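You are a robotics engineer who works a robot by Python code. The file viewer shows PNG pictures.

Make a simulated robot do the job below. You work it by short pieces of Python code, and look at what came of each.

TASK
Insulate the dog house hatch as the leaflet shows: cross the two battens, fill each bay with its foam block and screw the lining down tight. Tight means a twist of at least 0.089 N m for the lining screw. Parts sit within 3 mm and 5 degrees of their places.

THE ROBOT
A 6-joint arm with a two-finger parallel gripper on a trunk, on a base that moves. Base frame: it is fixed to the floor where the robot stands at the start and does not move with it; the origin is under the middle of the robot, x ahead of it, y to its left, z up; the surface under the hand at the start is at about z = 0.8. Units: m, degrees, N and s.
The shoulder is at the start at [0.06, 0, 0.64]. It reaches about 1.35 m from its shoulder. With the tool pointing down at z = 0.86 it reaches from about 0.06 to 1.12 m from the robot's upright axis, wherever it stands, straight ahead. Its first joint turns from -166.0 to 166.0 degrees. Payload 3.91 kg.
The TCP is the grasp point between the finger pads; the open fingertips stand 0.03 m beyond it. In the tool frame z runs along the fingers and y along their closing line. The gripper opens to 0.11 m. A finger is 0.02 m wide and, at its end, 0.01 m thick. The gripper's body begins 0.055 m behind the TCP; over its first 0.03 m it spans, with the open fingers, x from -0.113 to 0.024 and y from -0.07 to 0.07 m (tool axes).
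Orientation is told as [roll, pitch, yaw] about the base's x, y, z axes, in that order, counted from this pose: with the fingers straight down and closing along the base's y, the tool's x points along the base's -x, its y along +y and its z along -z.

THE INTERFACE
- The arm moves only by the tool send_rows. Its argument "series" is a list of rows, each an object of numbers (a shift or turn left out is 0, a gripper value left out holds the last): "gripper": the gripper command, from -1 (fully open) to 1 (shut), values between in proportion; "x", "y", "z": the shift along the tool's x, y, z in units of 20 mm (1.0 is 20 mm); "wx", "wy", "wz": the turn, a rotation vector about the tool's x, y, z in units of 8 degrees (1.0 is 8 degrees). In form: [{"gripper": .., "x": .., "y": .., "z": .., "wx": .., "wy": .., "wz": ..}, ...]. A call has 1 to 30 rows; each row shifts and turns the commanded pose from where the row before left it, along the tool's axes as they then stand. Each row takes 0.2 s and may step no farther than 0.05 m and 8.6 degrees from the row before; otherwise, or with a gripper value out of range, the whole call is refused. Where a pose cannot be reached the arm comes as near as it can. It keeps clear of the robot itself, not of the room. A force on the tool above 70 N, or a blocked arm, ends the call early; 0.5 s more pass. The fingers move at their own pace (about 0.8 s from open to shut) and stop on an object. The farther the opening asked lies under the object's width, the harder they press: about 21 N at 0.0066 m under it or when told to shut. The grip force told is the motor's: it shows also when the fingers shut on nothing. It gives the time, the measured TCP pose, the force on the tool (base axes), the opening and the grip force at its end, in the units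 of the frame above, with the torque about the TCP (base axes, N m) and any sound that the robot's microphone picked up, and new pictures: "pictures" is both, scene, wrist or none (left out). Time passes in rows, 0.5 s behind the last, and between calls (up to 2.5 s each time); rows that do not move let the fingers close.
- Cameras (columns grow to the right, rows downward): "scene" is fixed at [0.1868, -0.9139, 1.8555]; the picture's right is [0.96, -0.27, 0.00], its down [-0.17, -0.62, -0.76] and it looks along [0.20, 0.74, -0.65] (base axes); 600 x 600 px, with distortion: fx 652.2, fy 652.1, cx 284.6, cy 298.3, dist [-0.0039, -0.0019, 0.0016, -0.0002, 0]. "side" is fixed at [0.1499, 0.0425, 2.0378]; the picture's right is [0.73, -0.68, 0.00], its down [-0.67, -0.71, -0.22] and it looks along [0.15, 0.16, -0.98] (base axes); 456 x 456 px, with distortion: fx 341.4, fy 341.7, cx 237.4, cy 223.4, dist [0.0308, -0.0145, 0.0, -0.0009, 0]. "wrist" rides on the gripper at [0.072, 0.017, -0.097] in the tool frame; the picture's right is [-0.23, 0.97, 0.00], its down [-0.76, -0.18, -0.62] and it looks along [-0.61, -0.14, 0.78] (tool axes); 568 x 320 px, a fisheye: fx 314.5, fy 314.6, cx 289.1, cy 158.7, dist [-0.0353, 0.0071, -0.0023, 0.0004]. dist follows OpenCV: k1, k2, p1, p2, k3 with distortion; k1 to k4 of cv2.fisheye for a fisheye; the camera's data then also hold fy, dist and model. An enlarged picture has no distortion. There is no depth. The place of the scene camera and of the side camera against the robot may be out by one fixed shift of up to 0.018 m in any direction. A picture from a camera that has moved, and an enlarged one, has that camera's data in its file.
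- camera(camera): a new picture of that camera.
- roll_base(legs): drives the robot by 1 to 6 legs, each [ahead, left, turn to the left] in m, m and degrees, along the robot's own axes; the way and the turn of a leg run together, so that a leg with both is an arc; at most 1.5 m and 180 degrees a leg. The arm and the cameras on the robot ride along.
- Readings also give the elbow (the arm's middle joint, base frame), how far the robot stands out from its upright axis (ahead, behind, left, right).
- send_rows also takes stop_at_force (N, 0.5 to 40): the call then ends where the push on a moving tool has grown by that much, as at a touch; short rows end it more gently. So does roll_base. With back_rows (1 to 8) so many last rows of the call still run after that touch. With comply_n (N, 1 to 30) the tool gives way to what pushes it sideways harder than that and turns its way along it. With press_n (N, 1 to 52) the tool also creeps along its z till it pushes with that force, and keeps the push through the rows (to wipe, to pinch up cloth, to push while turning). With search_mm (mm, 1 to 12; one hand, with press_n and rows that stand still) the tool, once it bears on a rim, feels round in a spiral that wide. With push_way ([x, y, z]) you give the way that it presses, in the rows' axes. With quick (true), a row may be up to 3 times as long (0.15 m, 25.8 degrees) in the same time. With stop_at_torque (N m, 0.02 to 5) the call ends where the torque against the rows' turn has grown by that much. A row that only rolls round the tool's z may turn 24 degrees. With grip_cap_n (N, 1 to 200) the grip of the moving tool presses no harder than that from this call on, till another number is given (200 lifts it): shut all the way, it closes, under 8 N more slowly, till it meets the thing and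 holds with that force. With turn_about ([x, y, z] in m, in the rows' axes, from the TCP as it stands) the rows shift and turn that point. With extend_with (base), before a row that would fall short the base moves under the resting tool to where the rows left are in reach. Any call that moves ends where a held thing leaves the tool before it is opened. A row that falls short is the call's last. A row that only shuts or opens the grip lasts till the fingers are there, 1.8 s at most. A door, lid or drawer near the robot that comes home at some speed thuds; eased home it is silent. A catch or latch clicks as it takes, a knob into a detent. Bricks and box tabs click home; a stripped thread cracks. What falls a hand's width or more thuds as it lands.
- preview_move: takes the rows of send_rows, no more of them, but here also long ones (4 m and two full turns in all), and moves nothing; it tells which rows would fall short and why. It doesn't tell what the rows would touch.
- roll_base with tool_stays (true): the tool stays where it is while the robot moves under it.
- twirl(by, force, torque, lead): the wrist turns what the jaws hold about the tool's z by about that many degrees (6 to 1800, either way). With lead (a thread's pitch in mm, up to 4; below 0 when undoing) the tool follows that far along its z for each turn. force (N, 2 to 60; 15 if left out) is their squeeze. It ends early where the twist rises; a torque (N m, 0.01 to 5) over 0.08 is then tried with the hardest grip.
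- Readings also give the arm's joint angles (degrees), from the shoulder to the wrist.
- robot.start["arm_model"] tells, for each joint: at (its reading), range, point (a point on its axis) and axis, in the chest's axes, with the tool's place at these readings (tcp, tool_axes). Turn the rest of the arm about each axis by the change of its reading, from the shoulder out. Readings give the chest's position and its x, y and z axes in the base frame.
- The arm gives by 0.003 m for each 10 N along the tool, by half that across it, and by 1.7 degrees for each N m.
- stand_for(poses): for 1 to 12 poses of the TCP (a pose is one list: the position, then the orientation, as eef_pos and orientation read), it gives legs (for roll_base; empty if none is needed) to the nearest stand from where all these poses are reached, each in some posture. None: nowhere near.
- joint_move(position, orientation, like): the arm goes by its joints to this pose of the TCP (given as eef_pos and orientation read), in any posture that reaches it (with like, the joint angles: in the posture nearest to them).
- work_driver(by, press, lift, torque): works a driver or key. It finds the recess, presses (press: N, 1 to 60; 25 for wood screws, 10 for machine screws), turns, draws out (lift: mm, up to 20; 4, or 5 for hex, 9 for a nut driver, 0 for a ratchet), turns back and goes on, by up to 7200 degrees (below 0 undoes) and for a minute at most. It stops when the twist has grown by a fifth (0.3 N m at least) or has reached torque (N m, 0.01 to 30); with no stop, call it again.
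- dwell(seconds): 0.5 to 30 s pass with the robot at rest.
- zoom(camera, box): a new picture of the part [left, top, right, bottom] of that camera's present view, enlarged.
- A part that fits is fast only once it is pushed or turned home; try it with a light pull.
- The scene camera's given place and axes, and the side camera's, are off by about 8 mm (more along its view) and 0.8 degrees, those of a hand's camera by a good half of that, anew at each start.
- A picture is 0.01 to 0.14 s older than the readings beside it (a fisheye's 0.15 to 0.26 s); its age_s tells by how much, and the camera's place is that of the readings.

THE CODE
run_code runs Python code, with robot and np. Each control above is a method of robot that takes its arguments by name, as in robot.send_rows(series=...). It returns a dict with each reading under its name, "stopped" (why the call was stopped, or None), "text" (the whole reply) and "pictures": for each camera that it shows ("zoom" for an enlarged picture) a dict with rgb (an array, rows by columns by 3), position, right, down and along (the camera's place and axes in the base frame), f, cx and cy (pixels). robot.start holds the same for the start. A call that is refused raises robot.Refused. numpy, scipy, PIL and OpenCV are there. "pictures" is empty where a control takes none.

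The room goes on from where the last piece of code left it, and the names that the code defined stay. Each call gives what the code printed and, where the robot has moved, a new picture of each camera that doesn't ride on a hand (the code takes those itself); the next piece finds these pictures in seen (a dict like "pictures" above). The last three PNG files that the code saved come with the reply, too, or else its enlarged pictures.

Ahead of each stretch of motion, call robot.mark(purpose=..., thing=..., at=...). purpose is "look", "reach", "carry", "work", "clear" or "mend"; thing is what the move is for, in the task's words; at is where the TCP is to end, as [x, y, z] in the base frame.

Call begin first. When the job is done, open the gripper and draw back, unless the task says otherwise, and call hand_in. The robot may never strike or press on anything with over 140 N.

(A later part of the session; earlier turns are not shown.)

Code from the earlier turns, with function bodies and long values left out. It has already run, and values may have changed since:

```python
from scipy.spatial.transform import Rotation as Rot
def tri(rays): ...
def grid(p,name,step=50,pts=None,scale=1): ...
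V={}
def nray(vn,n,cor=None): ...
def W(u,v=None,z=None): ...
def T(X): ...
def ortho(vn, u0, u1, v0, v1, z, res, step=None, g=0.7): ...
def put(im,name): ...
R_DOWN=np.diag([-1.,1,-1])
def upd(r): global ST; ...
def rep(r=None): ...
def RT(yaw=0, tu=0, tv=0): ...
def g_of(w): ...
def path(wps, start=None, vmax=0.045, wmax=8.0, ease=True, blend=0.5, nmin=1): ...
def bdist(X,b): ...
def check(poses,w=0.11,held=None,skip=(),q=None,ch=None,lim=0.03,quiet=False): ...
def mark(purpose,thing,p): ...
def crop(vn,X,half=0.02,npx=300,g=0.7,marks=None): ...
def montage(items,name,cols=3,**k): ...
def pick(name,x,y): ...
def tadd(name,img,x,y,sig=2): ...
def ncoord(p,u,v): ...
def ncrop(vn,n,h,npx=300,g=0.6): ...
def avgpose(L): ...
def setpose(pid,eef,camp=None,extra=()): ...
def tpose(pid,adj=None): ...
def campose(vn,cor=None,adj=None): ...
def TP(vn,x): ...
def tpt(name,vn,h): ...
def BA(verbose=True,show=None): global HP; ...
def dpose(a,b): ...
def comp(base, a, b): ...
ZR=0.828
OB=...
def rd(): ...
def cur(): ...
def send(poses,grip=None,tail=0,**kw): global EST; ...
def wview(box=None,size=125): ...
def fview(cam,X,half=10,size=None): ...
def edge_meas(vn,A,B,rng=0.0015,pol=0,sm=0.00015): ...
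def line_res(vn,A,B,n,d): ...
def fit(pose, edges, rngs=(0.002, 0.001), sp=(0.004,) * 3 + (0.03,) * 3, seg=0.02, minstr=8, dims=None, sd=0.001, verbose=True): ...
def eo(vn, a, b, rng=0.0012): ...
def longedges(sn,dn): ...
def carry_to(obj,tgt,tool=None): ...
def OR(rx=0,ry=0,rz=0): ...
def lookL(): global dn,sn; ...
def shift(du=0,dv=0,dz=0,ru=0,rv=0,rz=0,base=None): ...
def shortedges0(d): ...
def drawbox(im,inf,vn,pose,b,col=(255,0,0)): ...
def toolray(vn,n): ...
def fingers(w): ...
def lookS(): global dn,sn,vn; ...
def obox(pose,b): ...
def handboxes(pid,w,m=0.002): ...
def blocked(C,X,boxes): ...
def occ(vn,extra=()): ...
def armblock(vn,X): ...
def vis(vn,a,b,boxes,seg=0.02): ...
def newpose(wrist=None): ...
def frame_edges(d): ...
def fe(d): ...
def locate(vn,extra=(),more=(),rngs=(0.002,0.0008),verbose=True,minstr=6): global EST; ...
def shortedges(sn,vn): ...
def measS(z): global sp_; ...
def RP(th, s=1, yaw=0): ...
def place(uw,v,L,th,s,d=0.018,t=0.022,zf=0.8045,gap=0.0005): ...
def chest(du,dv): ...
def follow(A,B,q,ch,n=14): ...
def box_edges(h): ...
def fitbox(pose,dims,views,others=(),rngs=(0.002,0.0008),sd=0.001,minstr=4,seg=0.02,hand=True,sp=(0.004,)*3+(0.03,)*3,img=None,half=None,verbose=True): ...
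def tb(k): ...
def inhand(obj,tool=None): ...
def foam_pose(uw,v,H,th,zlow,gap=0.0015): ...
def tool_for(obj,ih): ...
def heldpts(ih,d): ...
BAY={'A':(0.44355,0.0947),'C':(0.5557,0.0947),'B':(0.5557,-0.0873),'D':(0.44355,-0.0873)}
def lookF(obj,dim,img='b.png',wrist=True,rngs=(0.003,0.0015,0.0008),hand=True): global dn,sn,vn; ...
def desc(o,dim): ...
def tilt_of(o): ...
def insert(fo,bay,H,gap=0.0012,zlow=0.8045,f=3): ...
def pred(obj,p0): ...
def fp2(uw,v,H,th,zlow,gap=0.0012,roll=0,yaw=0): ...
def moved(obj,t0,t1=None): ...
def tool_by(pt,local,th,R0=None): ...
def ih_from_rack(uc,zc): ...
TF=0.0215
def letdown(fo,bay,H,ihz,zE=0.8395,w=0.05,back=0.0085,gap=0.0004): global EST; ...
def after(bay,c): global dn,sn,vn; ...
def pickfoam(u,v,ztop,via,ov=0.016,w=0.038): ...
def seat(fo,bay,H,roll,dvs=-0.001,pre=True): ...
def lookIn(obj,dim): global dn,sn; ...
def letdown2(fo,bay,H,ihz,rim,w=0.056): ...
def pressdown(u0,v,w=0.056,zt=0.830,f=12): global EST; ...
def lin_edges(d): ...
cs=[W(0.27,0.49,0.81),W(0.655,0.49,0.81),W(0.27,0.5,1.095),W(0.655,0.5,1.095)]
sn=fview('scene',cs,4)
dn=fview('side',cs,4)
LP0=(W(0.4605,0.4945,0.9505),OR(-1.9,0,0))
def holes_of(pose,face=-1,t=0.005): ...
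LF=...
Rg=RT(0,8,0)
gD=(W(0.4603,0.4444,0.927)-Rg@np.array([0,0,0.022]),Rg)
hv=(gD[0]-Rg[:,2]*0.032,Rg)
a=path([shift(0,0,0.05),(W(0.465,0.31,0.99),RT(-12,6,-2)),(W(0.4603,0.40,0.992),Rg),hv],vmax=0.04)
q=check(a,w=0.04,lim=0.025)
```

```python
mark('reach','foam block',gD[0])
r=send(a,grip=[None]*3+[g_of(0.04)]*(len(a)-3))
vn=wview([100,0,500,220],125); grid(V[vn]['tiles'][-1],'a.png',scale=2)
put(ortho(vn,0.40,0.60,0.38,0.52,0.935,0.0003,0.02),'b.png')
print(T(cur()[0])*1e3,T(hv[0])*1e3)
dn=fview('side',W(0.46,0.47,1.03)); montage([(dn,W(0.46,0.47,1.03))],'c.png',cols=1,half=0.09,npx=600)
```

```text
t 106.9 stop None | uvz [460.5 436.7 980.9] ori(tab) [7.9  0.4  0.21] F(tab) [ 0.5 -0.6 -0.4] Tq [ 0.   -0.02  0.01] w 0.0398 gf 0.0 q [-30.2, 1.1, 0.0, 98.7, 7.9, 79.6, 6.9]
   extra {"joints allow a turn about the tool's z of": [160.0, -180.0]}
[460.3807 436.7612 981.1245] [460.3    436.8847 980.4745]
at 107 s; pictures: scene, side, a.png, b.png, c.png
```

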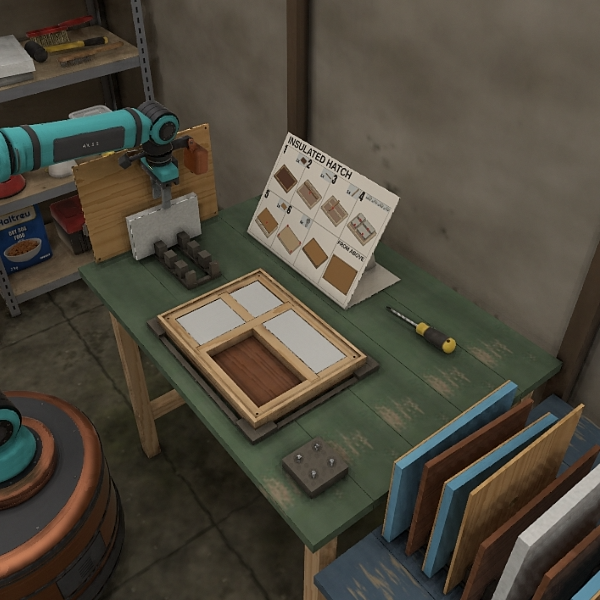

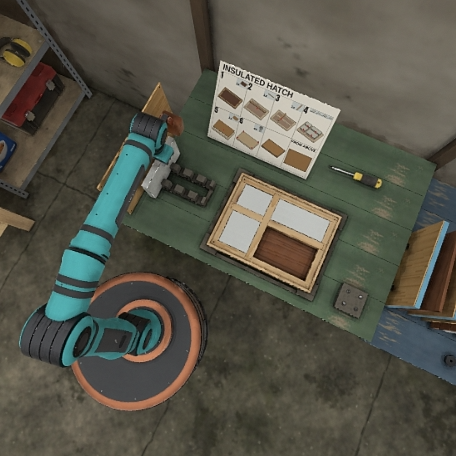

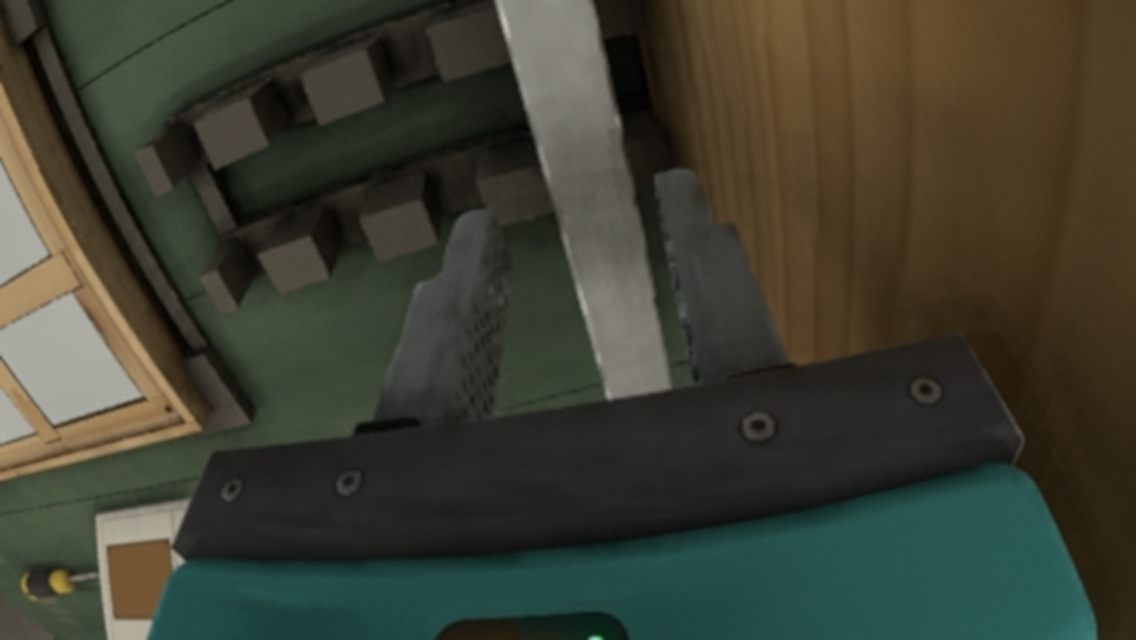

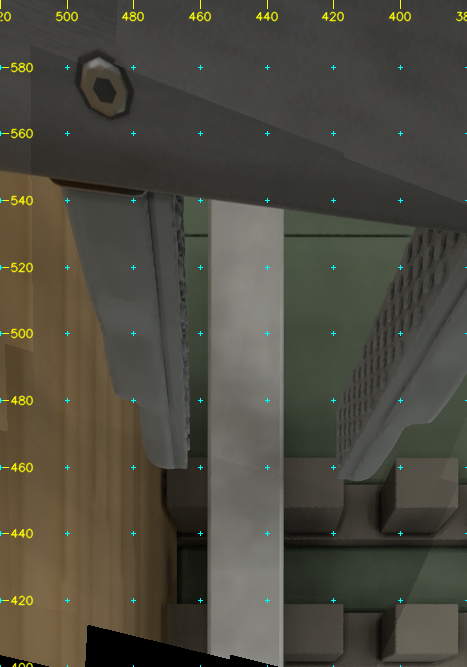

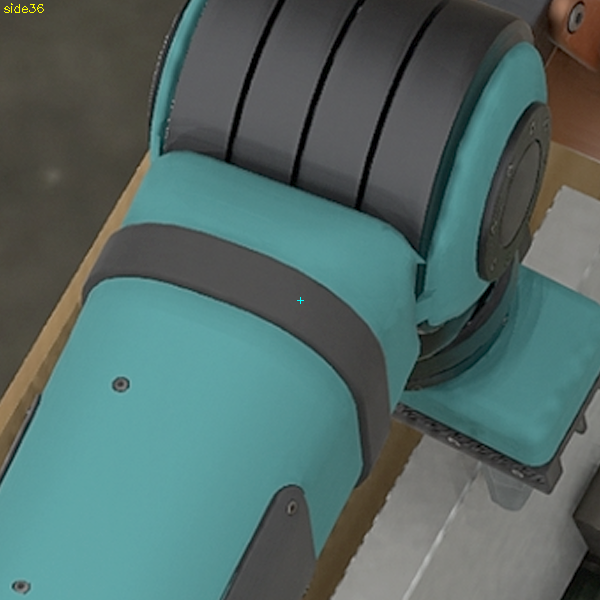

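```python
g=(gD[0]+W(0,0.001,0),gD[1])
r=send(path([g],vmax=0.01),stop_at_force=6)
if not r['stopped']:
    r=upd(robot.send_rows(series=[{'gripper':1.0}],grip_cap_n=8)); rep(r); EST=rd()
    vn=wview(); grid(V[vn]['tiles'][-1],'a.png',scale=2); print(T(cur()[0])*1e3)
    sn=fview('scene',W(0.46,0.445,0.89)); montage([(sn,W(0.46,0.445,0.90))],'c.png',cols=1,half=0.11,npx=600)
```

```text
t 108.9 stop None | uvz [459.3 442.9 948.7] ori(tab) [ 8.2  -0.3   0.11] F(tab) [ 0.3 -0.   0.1] Tq [0.   0.01 0.05] w 0.0398 gf 0.0 q [-30.7, 1.2, 0.0, 102.0, 8.2, 75.4, 6.8]
   extra {"joints allow a turn about the tool's z of": [160.0, -180.0]}
t 110.0 stop None | uvz [459.3 443.2 949.2] ori(tab) [ 7.8  -0.2   0.11] F(tab) [ 0.3 -1.7  2.1] Tq [-0.1  -0.   -0.01] w 0.0246 gf 7.3 q [-30.9, 1.3, 0.0, 101.9, 7.8, 75.6, 7.1]
   extra {'mean force': [-0.12, -0.28, 0.7], "joints allow a turn about the tool's z of": [160.0, -180.0]}
[459.9512 443.6455 949.3197]
at 110 s; pictures: scene, side, a.png, c.png
```

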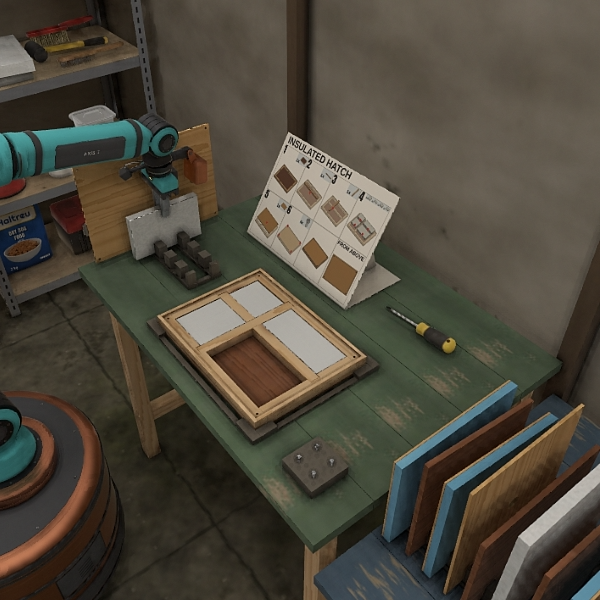

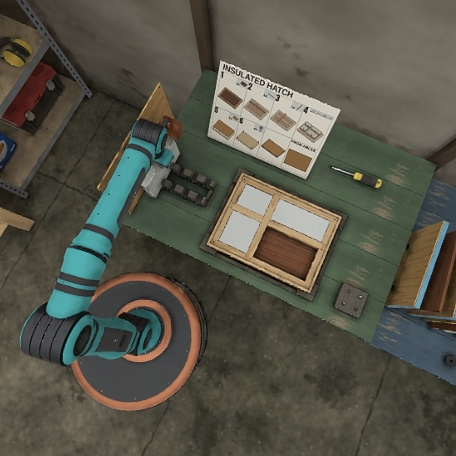

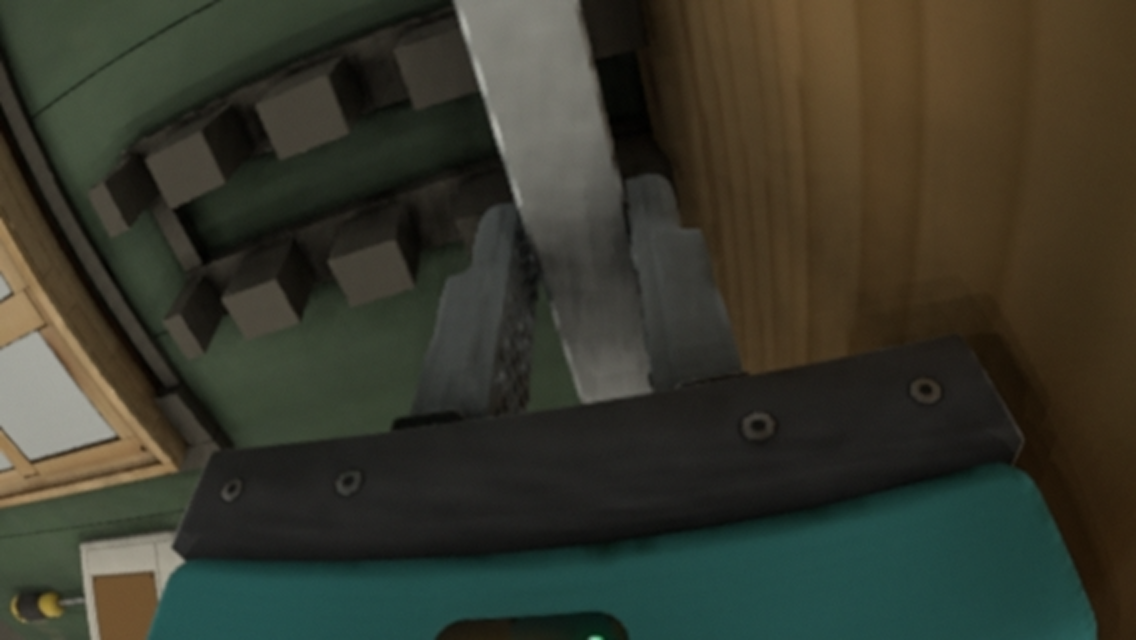

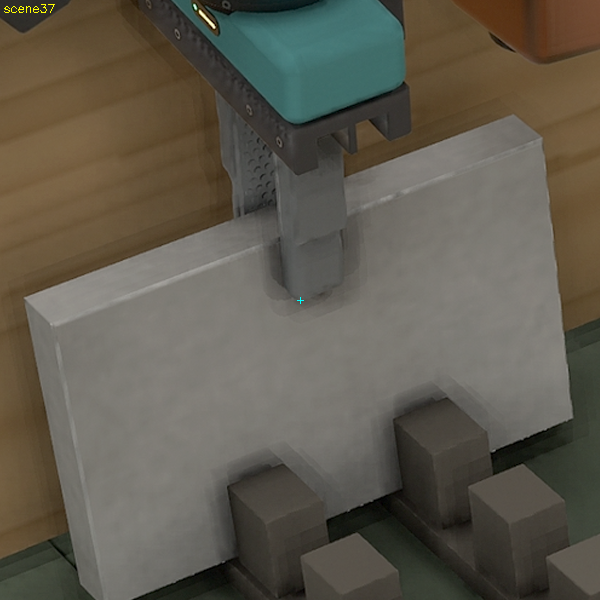

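```python
DD=[0.2013,0.0218,0.1255]
IH=(np.array([-0.0005,0,0.0765]),R_DOWN@Rot.from_euler('y',0.1,degrees=True).as_matrix())
OB.pop('D')
fh=fp2(BAY['D'][0],BAY['D'][1]+0.002,0.1255,42,0.836,0.003,roll=1.8); hv=tool_for(fh,IH)
a=path([shift(0,-0.002,0.085),(W(0.455,0.34,1.04),RT(-6,4,-2)),(hv[0]+W(0.0,0.07,0.05),RP(49,1,10)),hv],blend=[0.3,0.5,0.5],vmax=0.042); check(a,w=0.023,held=heldpts(IH,DD),lim=0.025)
for p,R in a[:5]: print(np.round(T(p+R@[0,0,0.14])*1e3))
mark('carry','foam block',tool_for(fp2(*BAY['D'],0.1255,42,0.805),IH)[0])
r=send(a,grip_cap_n=12)
fo=lookF(moved(fh,hv),DD,wrist=False)
print(inhand(fo)[0]*1e3)
```

```text
18 rows; q end [ 31.  -5.   0. 117.  52.  49.   9.] min [-31. -10.   0.  94.   5.  49.   7.] max [ 31.   1.   0. 117.  52.  84.  15.] maxstep 5.0
  near: {'body-lining': (5, 0), 'orange-lining': (19, 0), 'fing-lining': (24, 0), 'held-rack': (-19, 0), 'held-lining': (15, 0), 'held-frame': (5, 17), 'held-jig': (22, 17)}
[460. 462. 831.]
[460. 461. 872.]
[460. 432. 897.]
[460. 388. 899.]
[458. 348. 898.]
t 114.1 stop None | uvz [328.7 -89.8 933.4] ori(tab) [ 47.7    2.   -89.99] F(tab) [-0.5 -1.1 -1. ] Tq [ 0.01  0.03 -0.01] w 0.0225 gf 10.9 q [30.8, -5.0, 0.0, 117.0, 52.3, 49.3, 9.1]
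   extra {"joints allow a turn about the tool's z of": [160.0, -180.0]}
box 56 / 58 med 0.09 pos [386.59 -88.86 880.03] rot [ 49.11   2.18 -90.01] dims [200.7  21.  125.4] sd [0.08 0.13 0.2 ] [0.1  0.09 0.05]
   far bottom [array([426.9,  13.6, 834.6]), array([ 426.9, -187.6,  826.9])]
   far top [array([441.2,  13. , 851. ]), array([ 441.1, -188.2,  843.4])]
   near bottom [array([332. ,  10.5, 916.7]), array([ 332. , -190.7,  909. ])]
   near top [array([346.3,   9.9, 933.1]), array([ 346.3, -191.3,  925.5])]
[-0.969  -0.5361 78.7078]
at 114 s; pictures: scene, side, b.png
```

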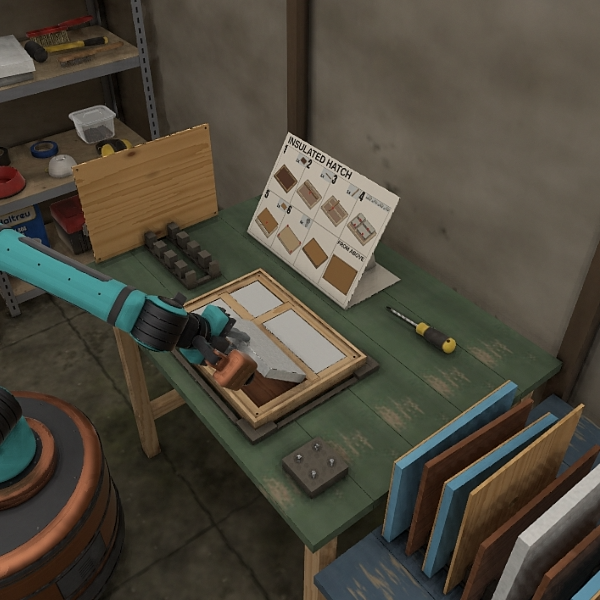

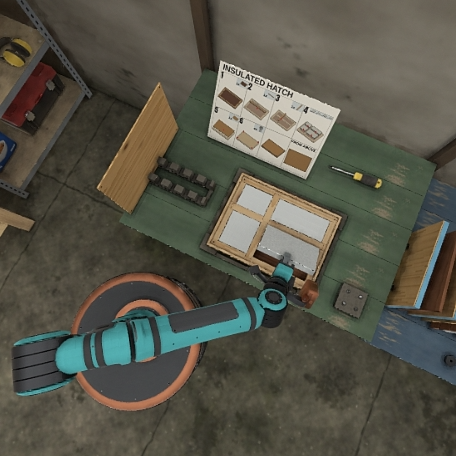

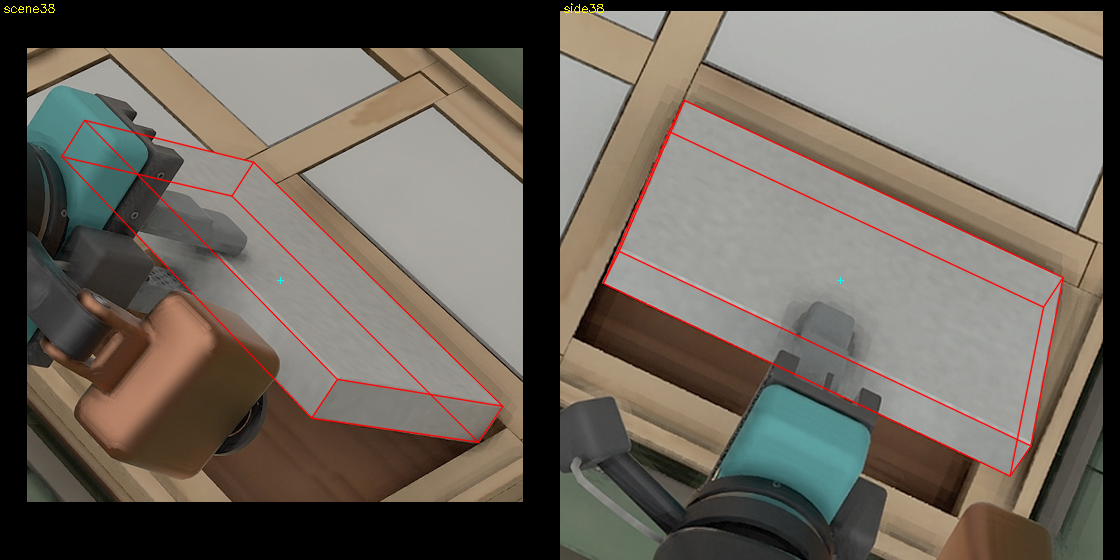

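```python
th=tilt_of(fo); v=BAY['D'][1]
seq=[(v-0.0003,0.829,2.0),(v-0.001,0.8275,1.7),(v-0.001,0.8255,1.2),(v-0.0008,0.822,0.5),(v-0.0004,0.818,0),(v-0.0002,0.813,0),(v-0.0002,0.8085,0),(v-0.0002,0.806,0)]
a=[carry_to(fo,fp2(0.4433,vv,0.1255,th,z,0.002,ro)) for vv,z,ro in seq]
t0=cur(); r=send(a,stop_at_force=5)
fo=lookIn(moved(fo,t0),DD)
```

```text
t 116.1 stop None | uvz [328.2 -84.3 909.2] ori(tab) [ 47.7    0.2  -90.19] F(tab) [-0.4  0.3  0.1] Tq [ 0.    0.   -0.01] w 0.0225 gf 10.4 q [30.3, -4.9, 0.0, 119.5, 53.9, 46.1, 5.5]
   extra {"joints allow a turn about the tool's z of": [160.0, -170.0]}
box 52 / 52 med 0.07 pos [385.68 -86.35 856.47] rot [ 49.16   0.24 -90.1 ] dims [201.1  21.  125. ] sd [0.08 0.21 0.21] [0.11 0.15 0.05]
   far bottom [array([426.2,  14.4, 808.1]), array([ 425.9, -186.8,  807.2])]
   far top [array([440. ,  14.3, 824. ]), array([ 439.7, -186.9,  823.1])]
   near bottom [array([331.7,  14.2, 889.8]), array([ 331.4, -187. ,  889. ])]
   near top [array([345.4,  14.1, 905.7]), array([ 345.1, -187.1,  904.9])]
[-2.0586 -0.3147 77.9891]
at 116 s; pictures: scene, side, b.png
```

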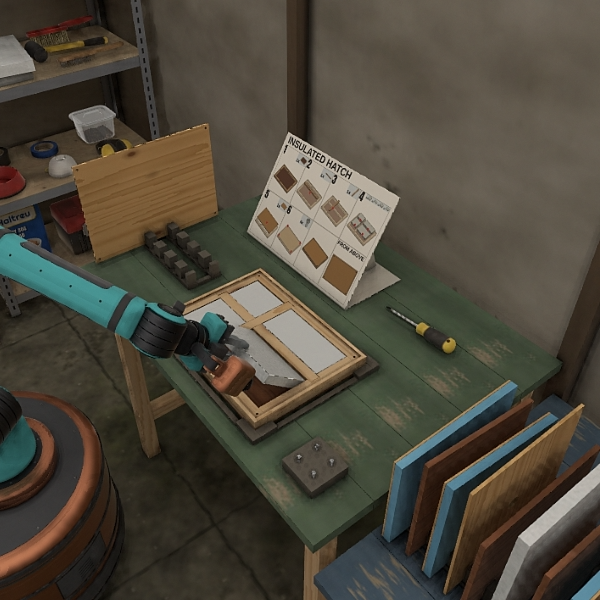

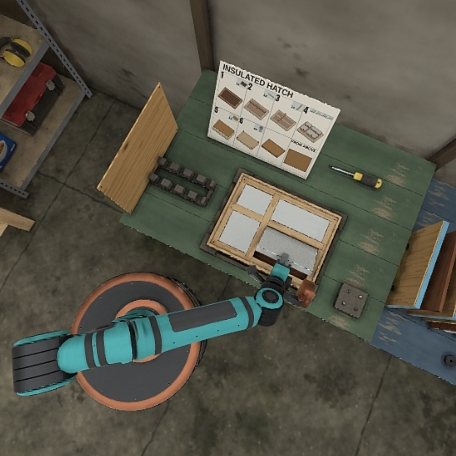

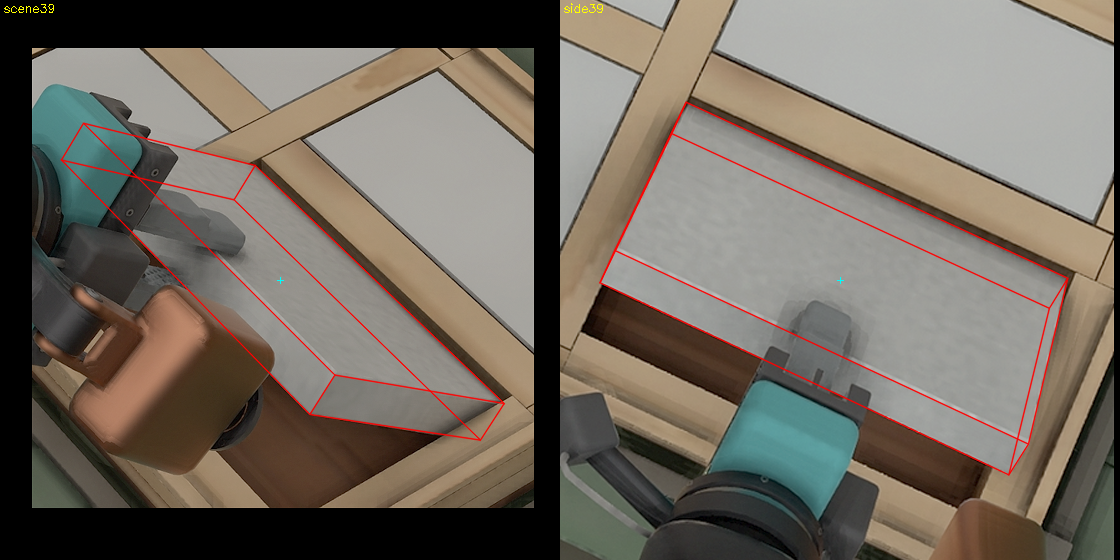

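```python
def letdown3(fo,bay,H,ihz,rim,w=0.056):
    Rt=cur()[1]; th0=tilt_of(fo); tt=np.degrees(np.arcsin(-Rt[2,2])); z0=ihz-H/2; v=T(cur()[0])[1]-0.0008
    def E(phi,gap): a=np.radians(phi); return W(bay[0]-gap-TF*np.sin(a)-H*np.cos(a),v,0.8043+H*np.sin(a))
    pe=np.degrees(np.arcsin((0.839-0.8043)/H)); a=[]; gr=[]
    d=W(0.0015,0,-0.0025)
    a.append((cur()[0]+d+Rt[:,1]*0.003,Rt)); gr.append(g_of(0.03))
    a.append((cur()[0]+d+Rt[:,1]*0.008,Rt)); gr.append(g_of(0.04))
    for t,s,zz,ww,gp in ((0.12,0.08,0,0.05,0.0015),(0.3,0.2,0,w,0.001),(0.5,0.38,0.05,w,0.0008),(0.68,0.6,0.2,w,0.0005),(0.82,0.82,0.45,w,0.0005),(0.93,1,0.8,w,0.0005),(1,1,1,w,0.0005)):
        a.append(tool_by(E(th0+(pe-th0)*t,gp),[0,-ww/2,z0+(0.027-z0)*zz],tt+(76-tt)*s)); gr.append(g_of(ww))
    for du in (-0.004,-0.004):
        a.append(tool_by(W(rim+du,v,0.8365),[0,-w/2,0.03],76)); gr.append(g_of(w))
    for (p,R),g_ in zip(a,gr): w_=(1-g_)*0.055; print(np.round(T(p+R@[0,-w_/2,0.03])*1e3,1),np.round(T(p+R@[0,-w_/2-0.0085,0.03])*1e3,1))
    return a,gr
a,gr=letdown3(fo,(0.4433,BAY['D'][1]),0.1255,0.078,0.3157)
check(a,w=0.056,lim=0.01,skip=['frame'])
mark('work','foam block',a[-1][0])
r=send(a,grip=gr)
after(BAY['D'],(0.3797,-0.0873,0.105))
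```

```text
[343.8 -84.2 877.6] [338.1 -84.2 871.3]
[343.8 -84.2 877.6] [338.1 -84.2 871.3]
[340.  -85.1 870.9] [333.9 -85.1 864.9]
[335.4 -85.1 862.3] [328.9 -85.1 856.7]
[330.  -85.1 852.5] [323.  -85.1 847.6]
[325.1 -85.1 844.3] [317.6 -85.1 840.4]
[321.  -85.1 839.4] [313.  -85.1 836.5]
[318.  -85.1 837.4] [309.8 -85.1 835.4]
[317.  -85.1 836.1] [308.7 -85.1 834. ]
[311.7 -85.1 836.5] [303.5 -85.1 834.4]
[311.7 -85.1 836.5] [303.5 -85.1 834.4]
11 rows; q end [ 22.   1.   0. 111.  11.  58.  41.] min [ 21.  -5.   0. 110.  11.  45.   6.] max [ 30.   2.   0. 120.  54.  58.  42.] maxstep 10.0
  near: {'fing-lipN': (9, 9)}
t 118.6 stop None | uvz [331.7 -84.9 872. ] ori(tab) [ 14.3   -0.5  -89.99] F(tab) [-0.4 -0.6  0.5] Tq [ 0.02 -0.01  0.03] w 0.0566 gf 0.0 q [22.1, 0.9, 0.0, 110.8, 10.8, 58.0, 41.0]
   extra {"joints allow a turn about the tool's z of": [130.0, -210.0]}
locate 58 med 0.1 adj [0.94 0.87 1.7 ] [-0.22  0.13  0.06] sd [0.21 0.49 0.25] -> tcp [333.03 -85.28 873.26] [ 14.08  -0.76 -90.01]
at 119 s; pictures: scene, side, a.png, b.png
```

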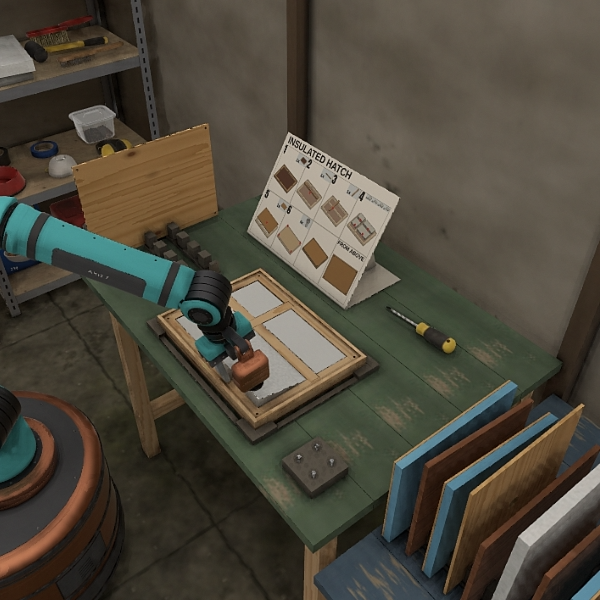

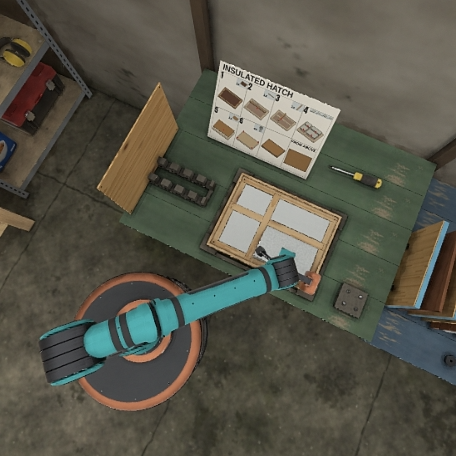

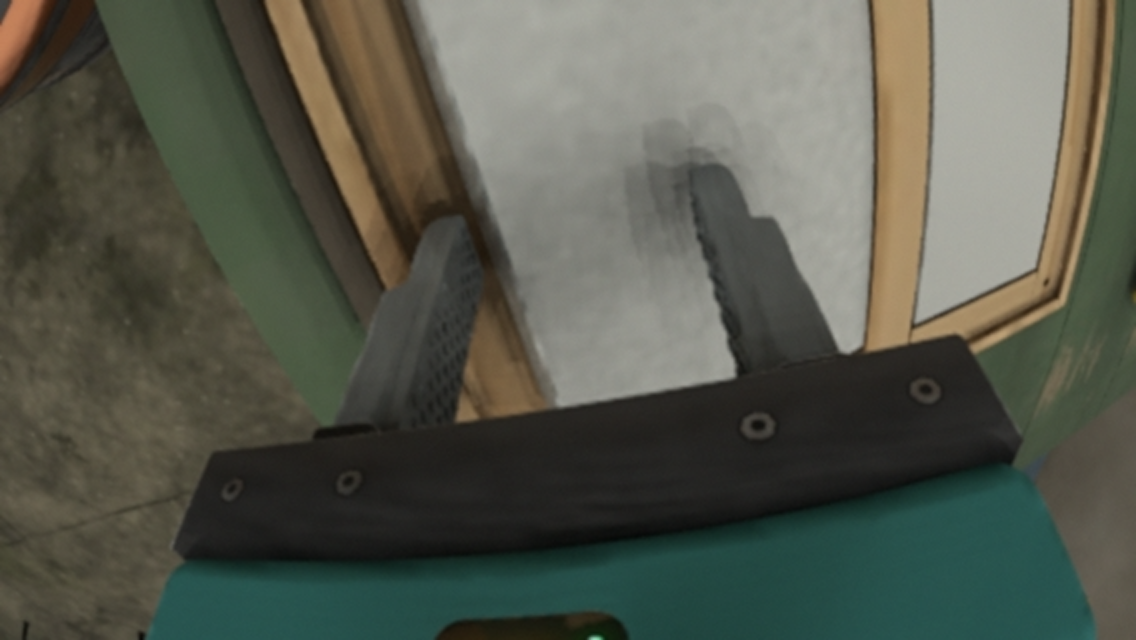

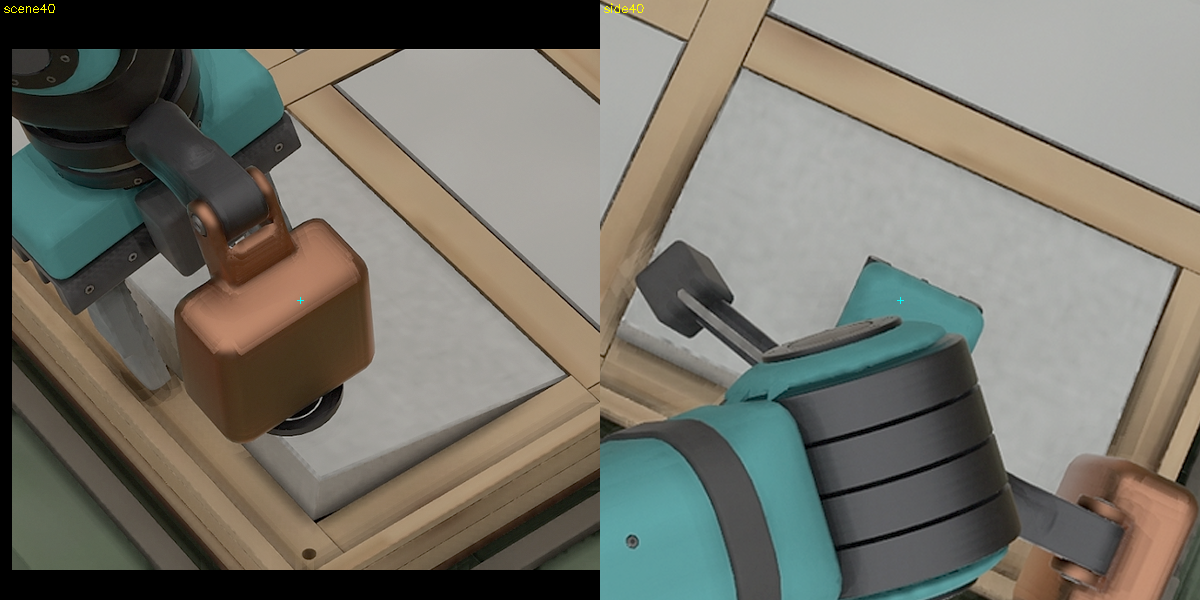

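```python
EST=rd(); u0=0.3155; v=-0.086; w=0.056
seq=[(u0-0.003,0.853,77),(u0+0.010,0.859,78),(u0+0.017,0.855,78),(u0+0.018,0.850,78),(u0+0.0185,0.845,78),(u0+0.018,0.840,78),(u0+0.017,0.835,78),(u0+0.0165,0.8305,78)]
a=[tool_by(W(u,v,z),[0,-w/2,0.03],th) for u,z,th in seq]
mark('work','foam block',a[-1][0])
r=send(a,stop_at_force=12)
after(BAY['D'],(0.3797,-0.0873,0.105))
```

```text
t 121.5 stop None | uvz [353.5 -87.1 866.4] ori(tab) [ 11.9    0.1  -90.09] F(tab) [ 0.4 -0.1  1.8] Tq [-0.02  0.01 -0.01] w 0.0565 gf 0.1 q [20.4, 3.3, 0.0, 108.6, 9.1, 59.5, 43.7]
   extra {"joints allow a turn about the tool's z of": [130.0, -210.0]}
locate 36 med 0.08 adj [-0.22  0.3   4.19] [0.2 1.2 0.1] sd [0.26 0.5  0.19] -> tcp [353.92 -86.81 870.3 ] [ 10.73   0.23 -90.02]
at 122 s; pictures: scene, side, a.png, b.png
```

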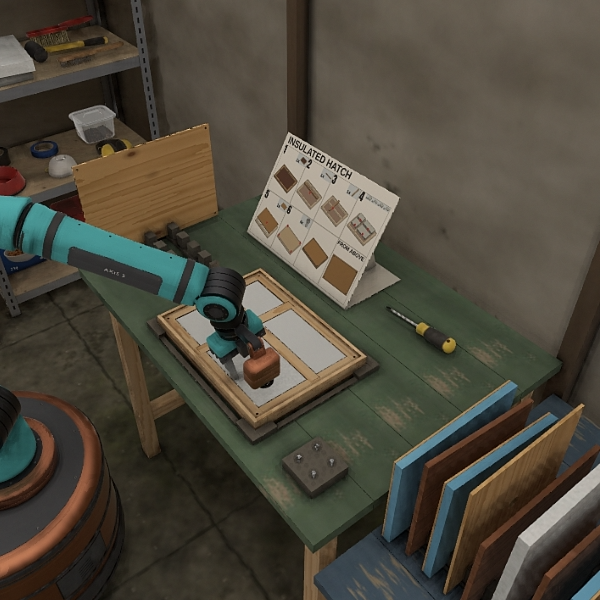

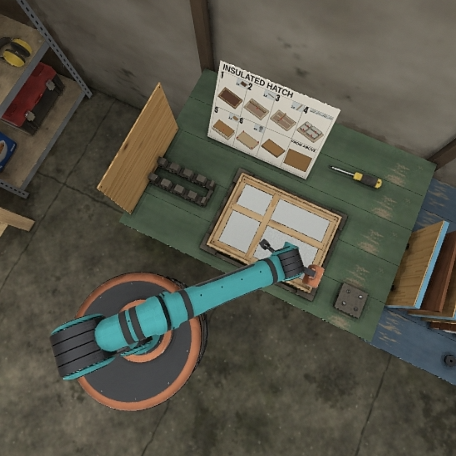

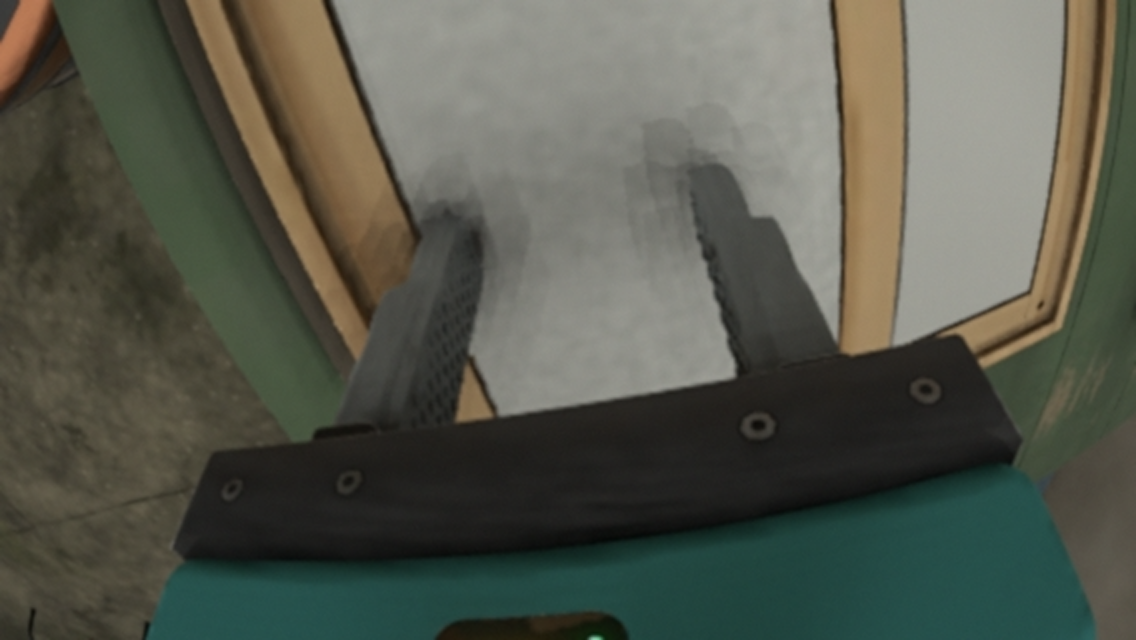

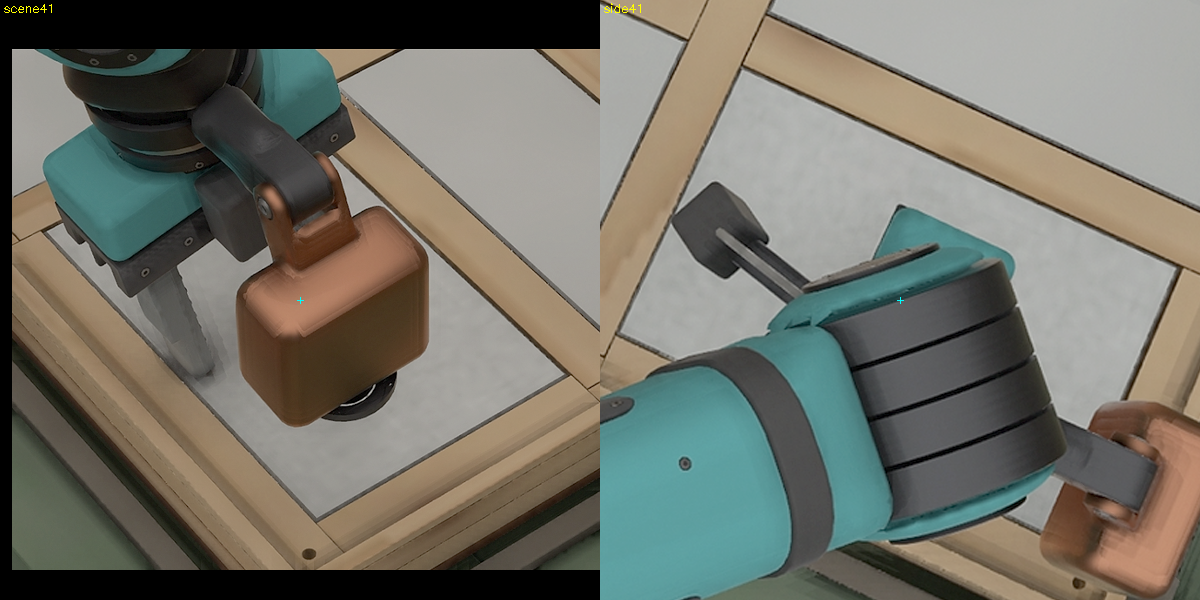

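```python
EST=rd()
Rl=RT(0,-1.94,0); gL=(W(0.4604,0.4996,1.090),Rl); hv=(gL[0]-Rl[:,2]*0.065,Rl)
a=path([shift(0,0.005,0.05),(W(0.45,0.38,1.15),RT(-10,-2,-1)),hv,gL],vmax=0.045,blend=[0.5,0.5,0.4]); q=check(a,w=0.036,lim=0.025)
for p,R in a[-7:]: print(np.round(T(p+R@[0,0,0.03])*1e3,1))
```

```text
19 rows; q end [-39.   4.   0.  85.  -2.  92.  17.] min [-39.  -5.   0.  78.  -2.  61.  17.] max [ 20.   4.   0. 107.   9.  99.  45.] maxstep 4.0
  near: {'fing-frame': (25, 0), 'fing-lining': (15, 17)}
[ 443.1  342.9 1100.9]
[ 449.3  382.4 1114.2]
[ 454.   423.8 1121.4]
[ 457.6  466.1 1123.6]
[ 460.3  499.5 1106.7]
[ 460.4  499.1 1074.9]
[ 460.4  498.6 1060. ]
at 122 s; pictures: none, as the robot has not moved
```

```python
hv=(gL[0]-Rl[:,2]*0.05,Rl)
a=path([shift(0,0.005,0.05),(W(0.45,0.38,1.16),RT(-10,-2,-1)),(gL[0]-Rl[:,2]*0.08,Rl),hv],vmax=0.045,blend=[0.5,0.5,0.5]); q=check(a,w=0.036,lim=0.025)
mark('reach','lining',gL[0])
r=send(a,grip=[None]*3+[g_of(0.036)]*(len(a)-3),grip_cap_n=200)
vn=wview([100,0,450,220],125); grid(V[vn]['tiles'][-1],'a.png',scale=2)
put(ortho(vn,0.40,0.60,0.44,0.56,1.092,0.0003,0.02),'b.png'); print(T(cur()[0])*1e3)
sn=fview('scene',[W(0.28,0.19,0.83),W(0.59,0.19,0.83),W(0.28,-0.22,0.83),W(0.59,-0.22,0.83)],3); dn=fview('side',[W(0.28,0.19,0.83),W(0.59,0.19,0.83),W(0.28,-0.22,0.83),W(0.59,-0.22,0.83)],3)
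put(np.hstack([ortho(k,0.27,0.60,-0.24,0.2,ZR,0.00065,0.05) for k in (dn,sn)]),'c.png')
```

```text
18 rows; q end [-40.   5.   0.  78.  -2.  98.  17.] min [-40.  -5.   0.  76.  -2.  61.  17.] max [ 20.   5.   0. 107.   9. 101.  45.] maxstep 4.0
  near: {'fing-lining': (24, 17)}
t 125.6 stop None | uvz [ 456.9  500.3 1138.6] ori(tab) [-1.7   0.1   0.11] F(tab) [-0.1  0.3 -0.1] Tq [-0.   -0.01 -0.01] w 0.0361 gf 0.0 q [-39.2, 3.9, 0.0, 78.8, -1.7, 98.1, 17.0]
   extra {"joints allow a turn about the tool's z of": [150.0, -190.0]}
[ 457.4679  499.9625 1139.3082]
at 126 s; pictures: scene, side, a.png, b.png, c.png
```

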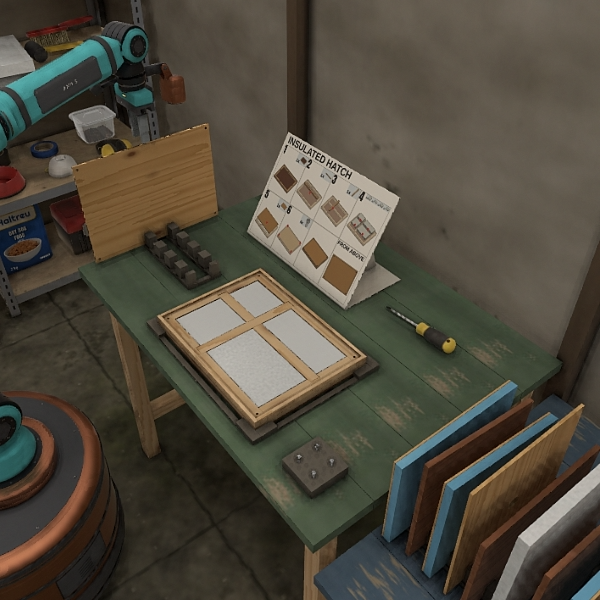

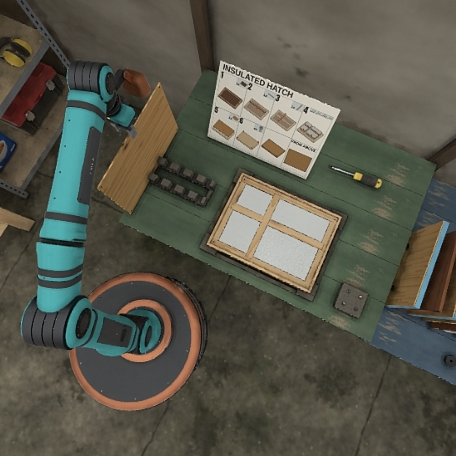

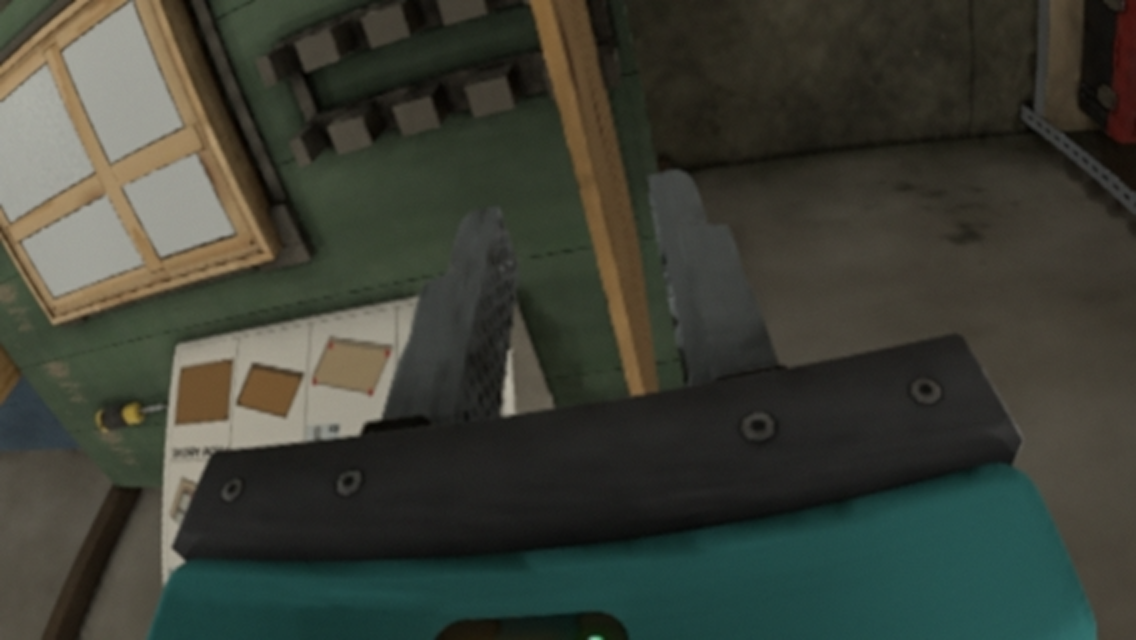

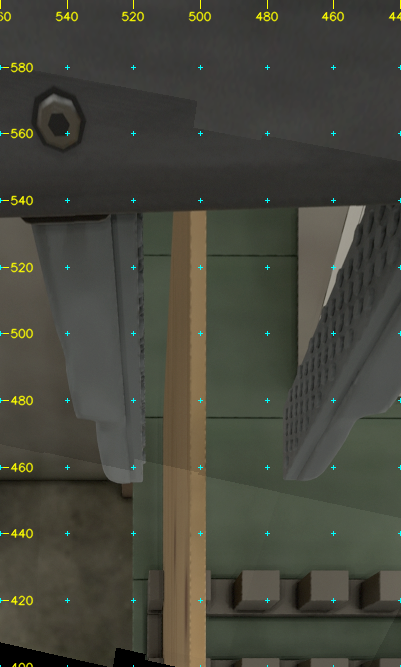

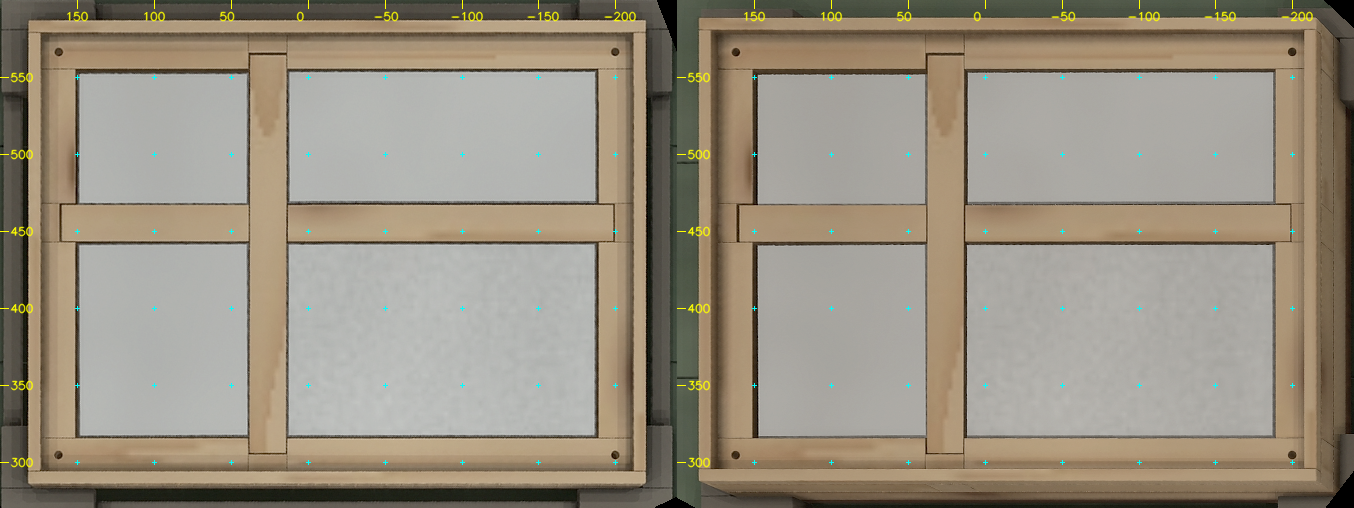

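```python
g=(W(0.4604,0.5005,1.090),Rl)
r=send(path([g],vmax=0.025),grip=g_of(0.022))
r=upd(robot.send_rows(series=[{'gripper':g_of(0.009)},{'gripper':1.0}])); rep(r); EST=rd()
vn=wview(); grid(V[vn]['tiles'][-1],'a.png',scale=2); print(T(cur()[0])*1e3)
DL=[0.3825,0.005,0.2821]; TF=0.005; HL=0.2821
ih=inhand(LF[0]); print(ih[0]*1e3,Rot.from_matrix(ih[1]@R_DOWN).as_euler('xyz',degrees=True))
ey=Rot.from_matrix(ih[1]@R_DOWN).as_euler('xyz')[1]
IH=(np.array([ih[0][0],0,ih[0][2]]),Rot.from_euler('y',ey).as_matrix()@R_DOWN)
OB.pop('lining')
fh=fp2(0.5777,-0.0187+0.002,HL,36,0.846,0.006,roll=0.8); hv=tool_for(fh,IH); print(T(hv[0]))
def RY(th,yaw): return RP(th,1,yaw+90)
a=path([shift(0,0.003,0.09),(W(0.45,0.37,1.19),RY(86,-12)),(W(0.40,0.17,1.15),RY(62,-58)),(hv[0]+W(-0.005,0.02,0.04),RY(40,-87)),hv],blend=[0.3,0.5,0.5,0.5],vmax=0.036,wmax=6); check(a,w=0.005,held=heldpts(IH,DL),lim=0.04)
for p,R in a: print(np.round(T(p+R@[0,0,0.28])*1e3),round(R[2,0],2))
```

```text
t 126.8 stop None | uvz [ 462.1  502.2 1090.8] ori(tab) [-2.   -0.1   0.11] F(tab) [0.3 0.7 0.8] Tq [-0.01 -0.06 -0.03] w 0.0226 gf 0.2 q [-39.2, 3.5, 0.0, 84.4, -2.0, 92.6, 17.2]
   extra {"joints allow a turn about the tool's z of": [150.0, -190.0]}
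t 127.8 stop None | uvz [ 461.6  502.3 1091.2] ori(tab) [-2.   -0.3   0.11] F(tab) [ 1.  -0.2  1.2] Tq [-0.08 -0.04 -0.05] w 0.0046 gf 21.2 q [-39.3, 3.5, 0.0, 84.4, -2.2, 92.6, 17.3]
   extra {'mean force': [0.57, -0.09, 0.69], "joints allow a turn about the tool's z of": [150.0, -190.0]}
[ 462.5702  501.8925 1091.5314]
[  3.0096  -2.1026 140.4929] [-0.0469  0.3464  0.0183]
[ 0.3424 -0.0212  1.0135]
23 rows; q end [ 25. -12.   0. 117.  54.  47.  15.] min [-39. -13.   0.  73.  -2.  47.  15.] max [ 25.   5.   0. 117.  54. 102.  31.] maxstep 5.0
  near: {'held-table': (30, 0), 'held-rack': (-21, 0), 'held-frame': (15, 22), 'held-jig': (32, 22)}
[464. 493. 830.] -0.01
[464. 494. 865.] -0.01
[463. 487. 898.] -0.01
[460. 460. 904.] -0.01
[458. 433. 907.] -0.01
[457. 406. 908.] -0.01
[458. 383. 907.] -0.02
[463. 366. 905.] -0.03
[468. 351. 903.] -0.04
[475. 336. 902.] -0.04
[482. 319. 901.] -0.04
[489. 300. 901.] -0.04
[497. 280. 900.] -0.03
[506. 255. 898.] -0.03
[515. 228. 895.] -0.03
[524. 198. 892.] -0.03
[532. 164. 888.] -0.02
[539. 127. 884.] -0.02
[545.  88. 879.] -0.02
[549.  48. 876.] -0.01
[555.   8. 869.] 0.0
[564. -12. 856.] 0.01
[569. -21. 849.] 0.01
at 128 s; pictures: scene, side, a.png
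```

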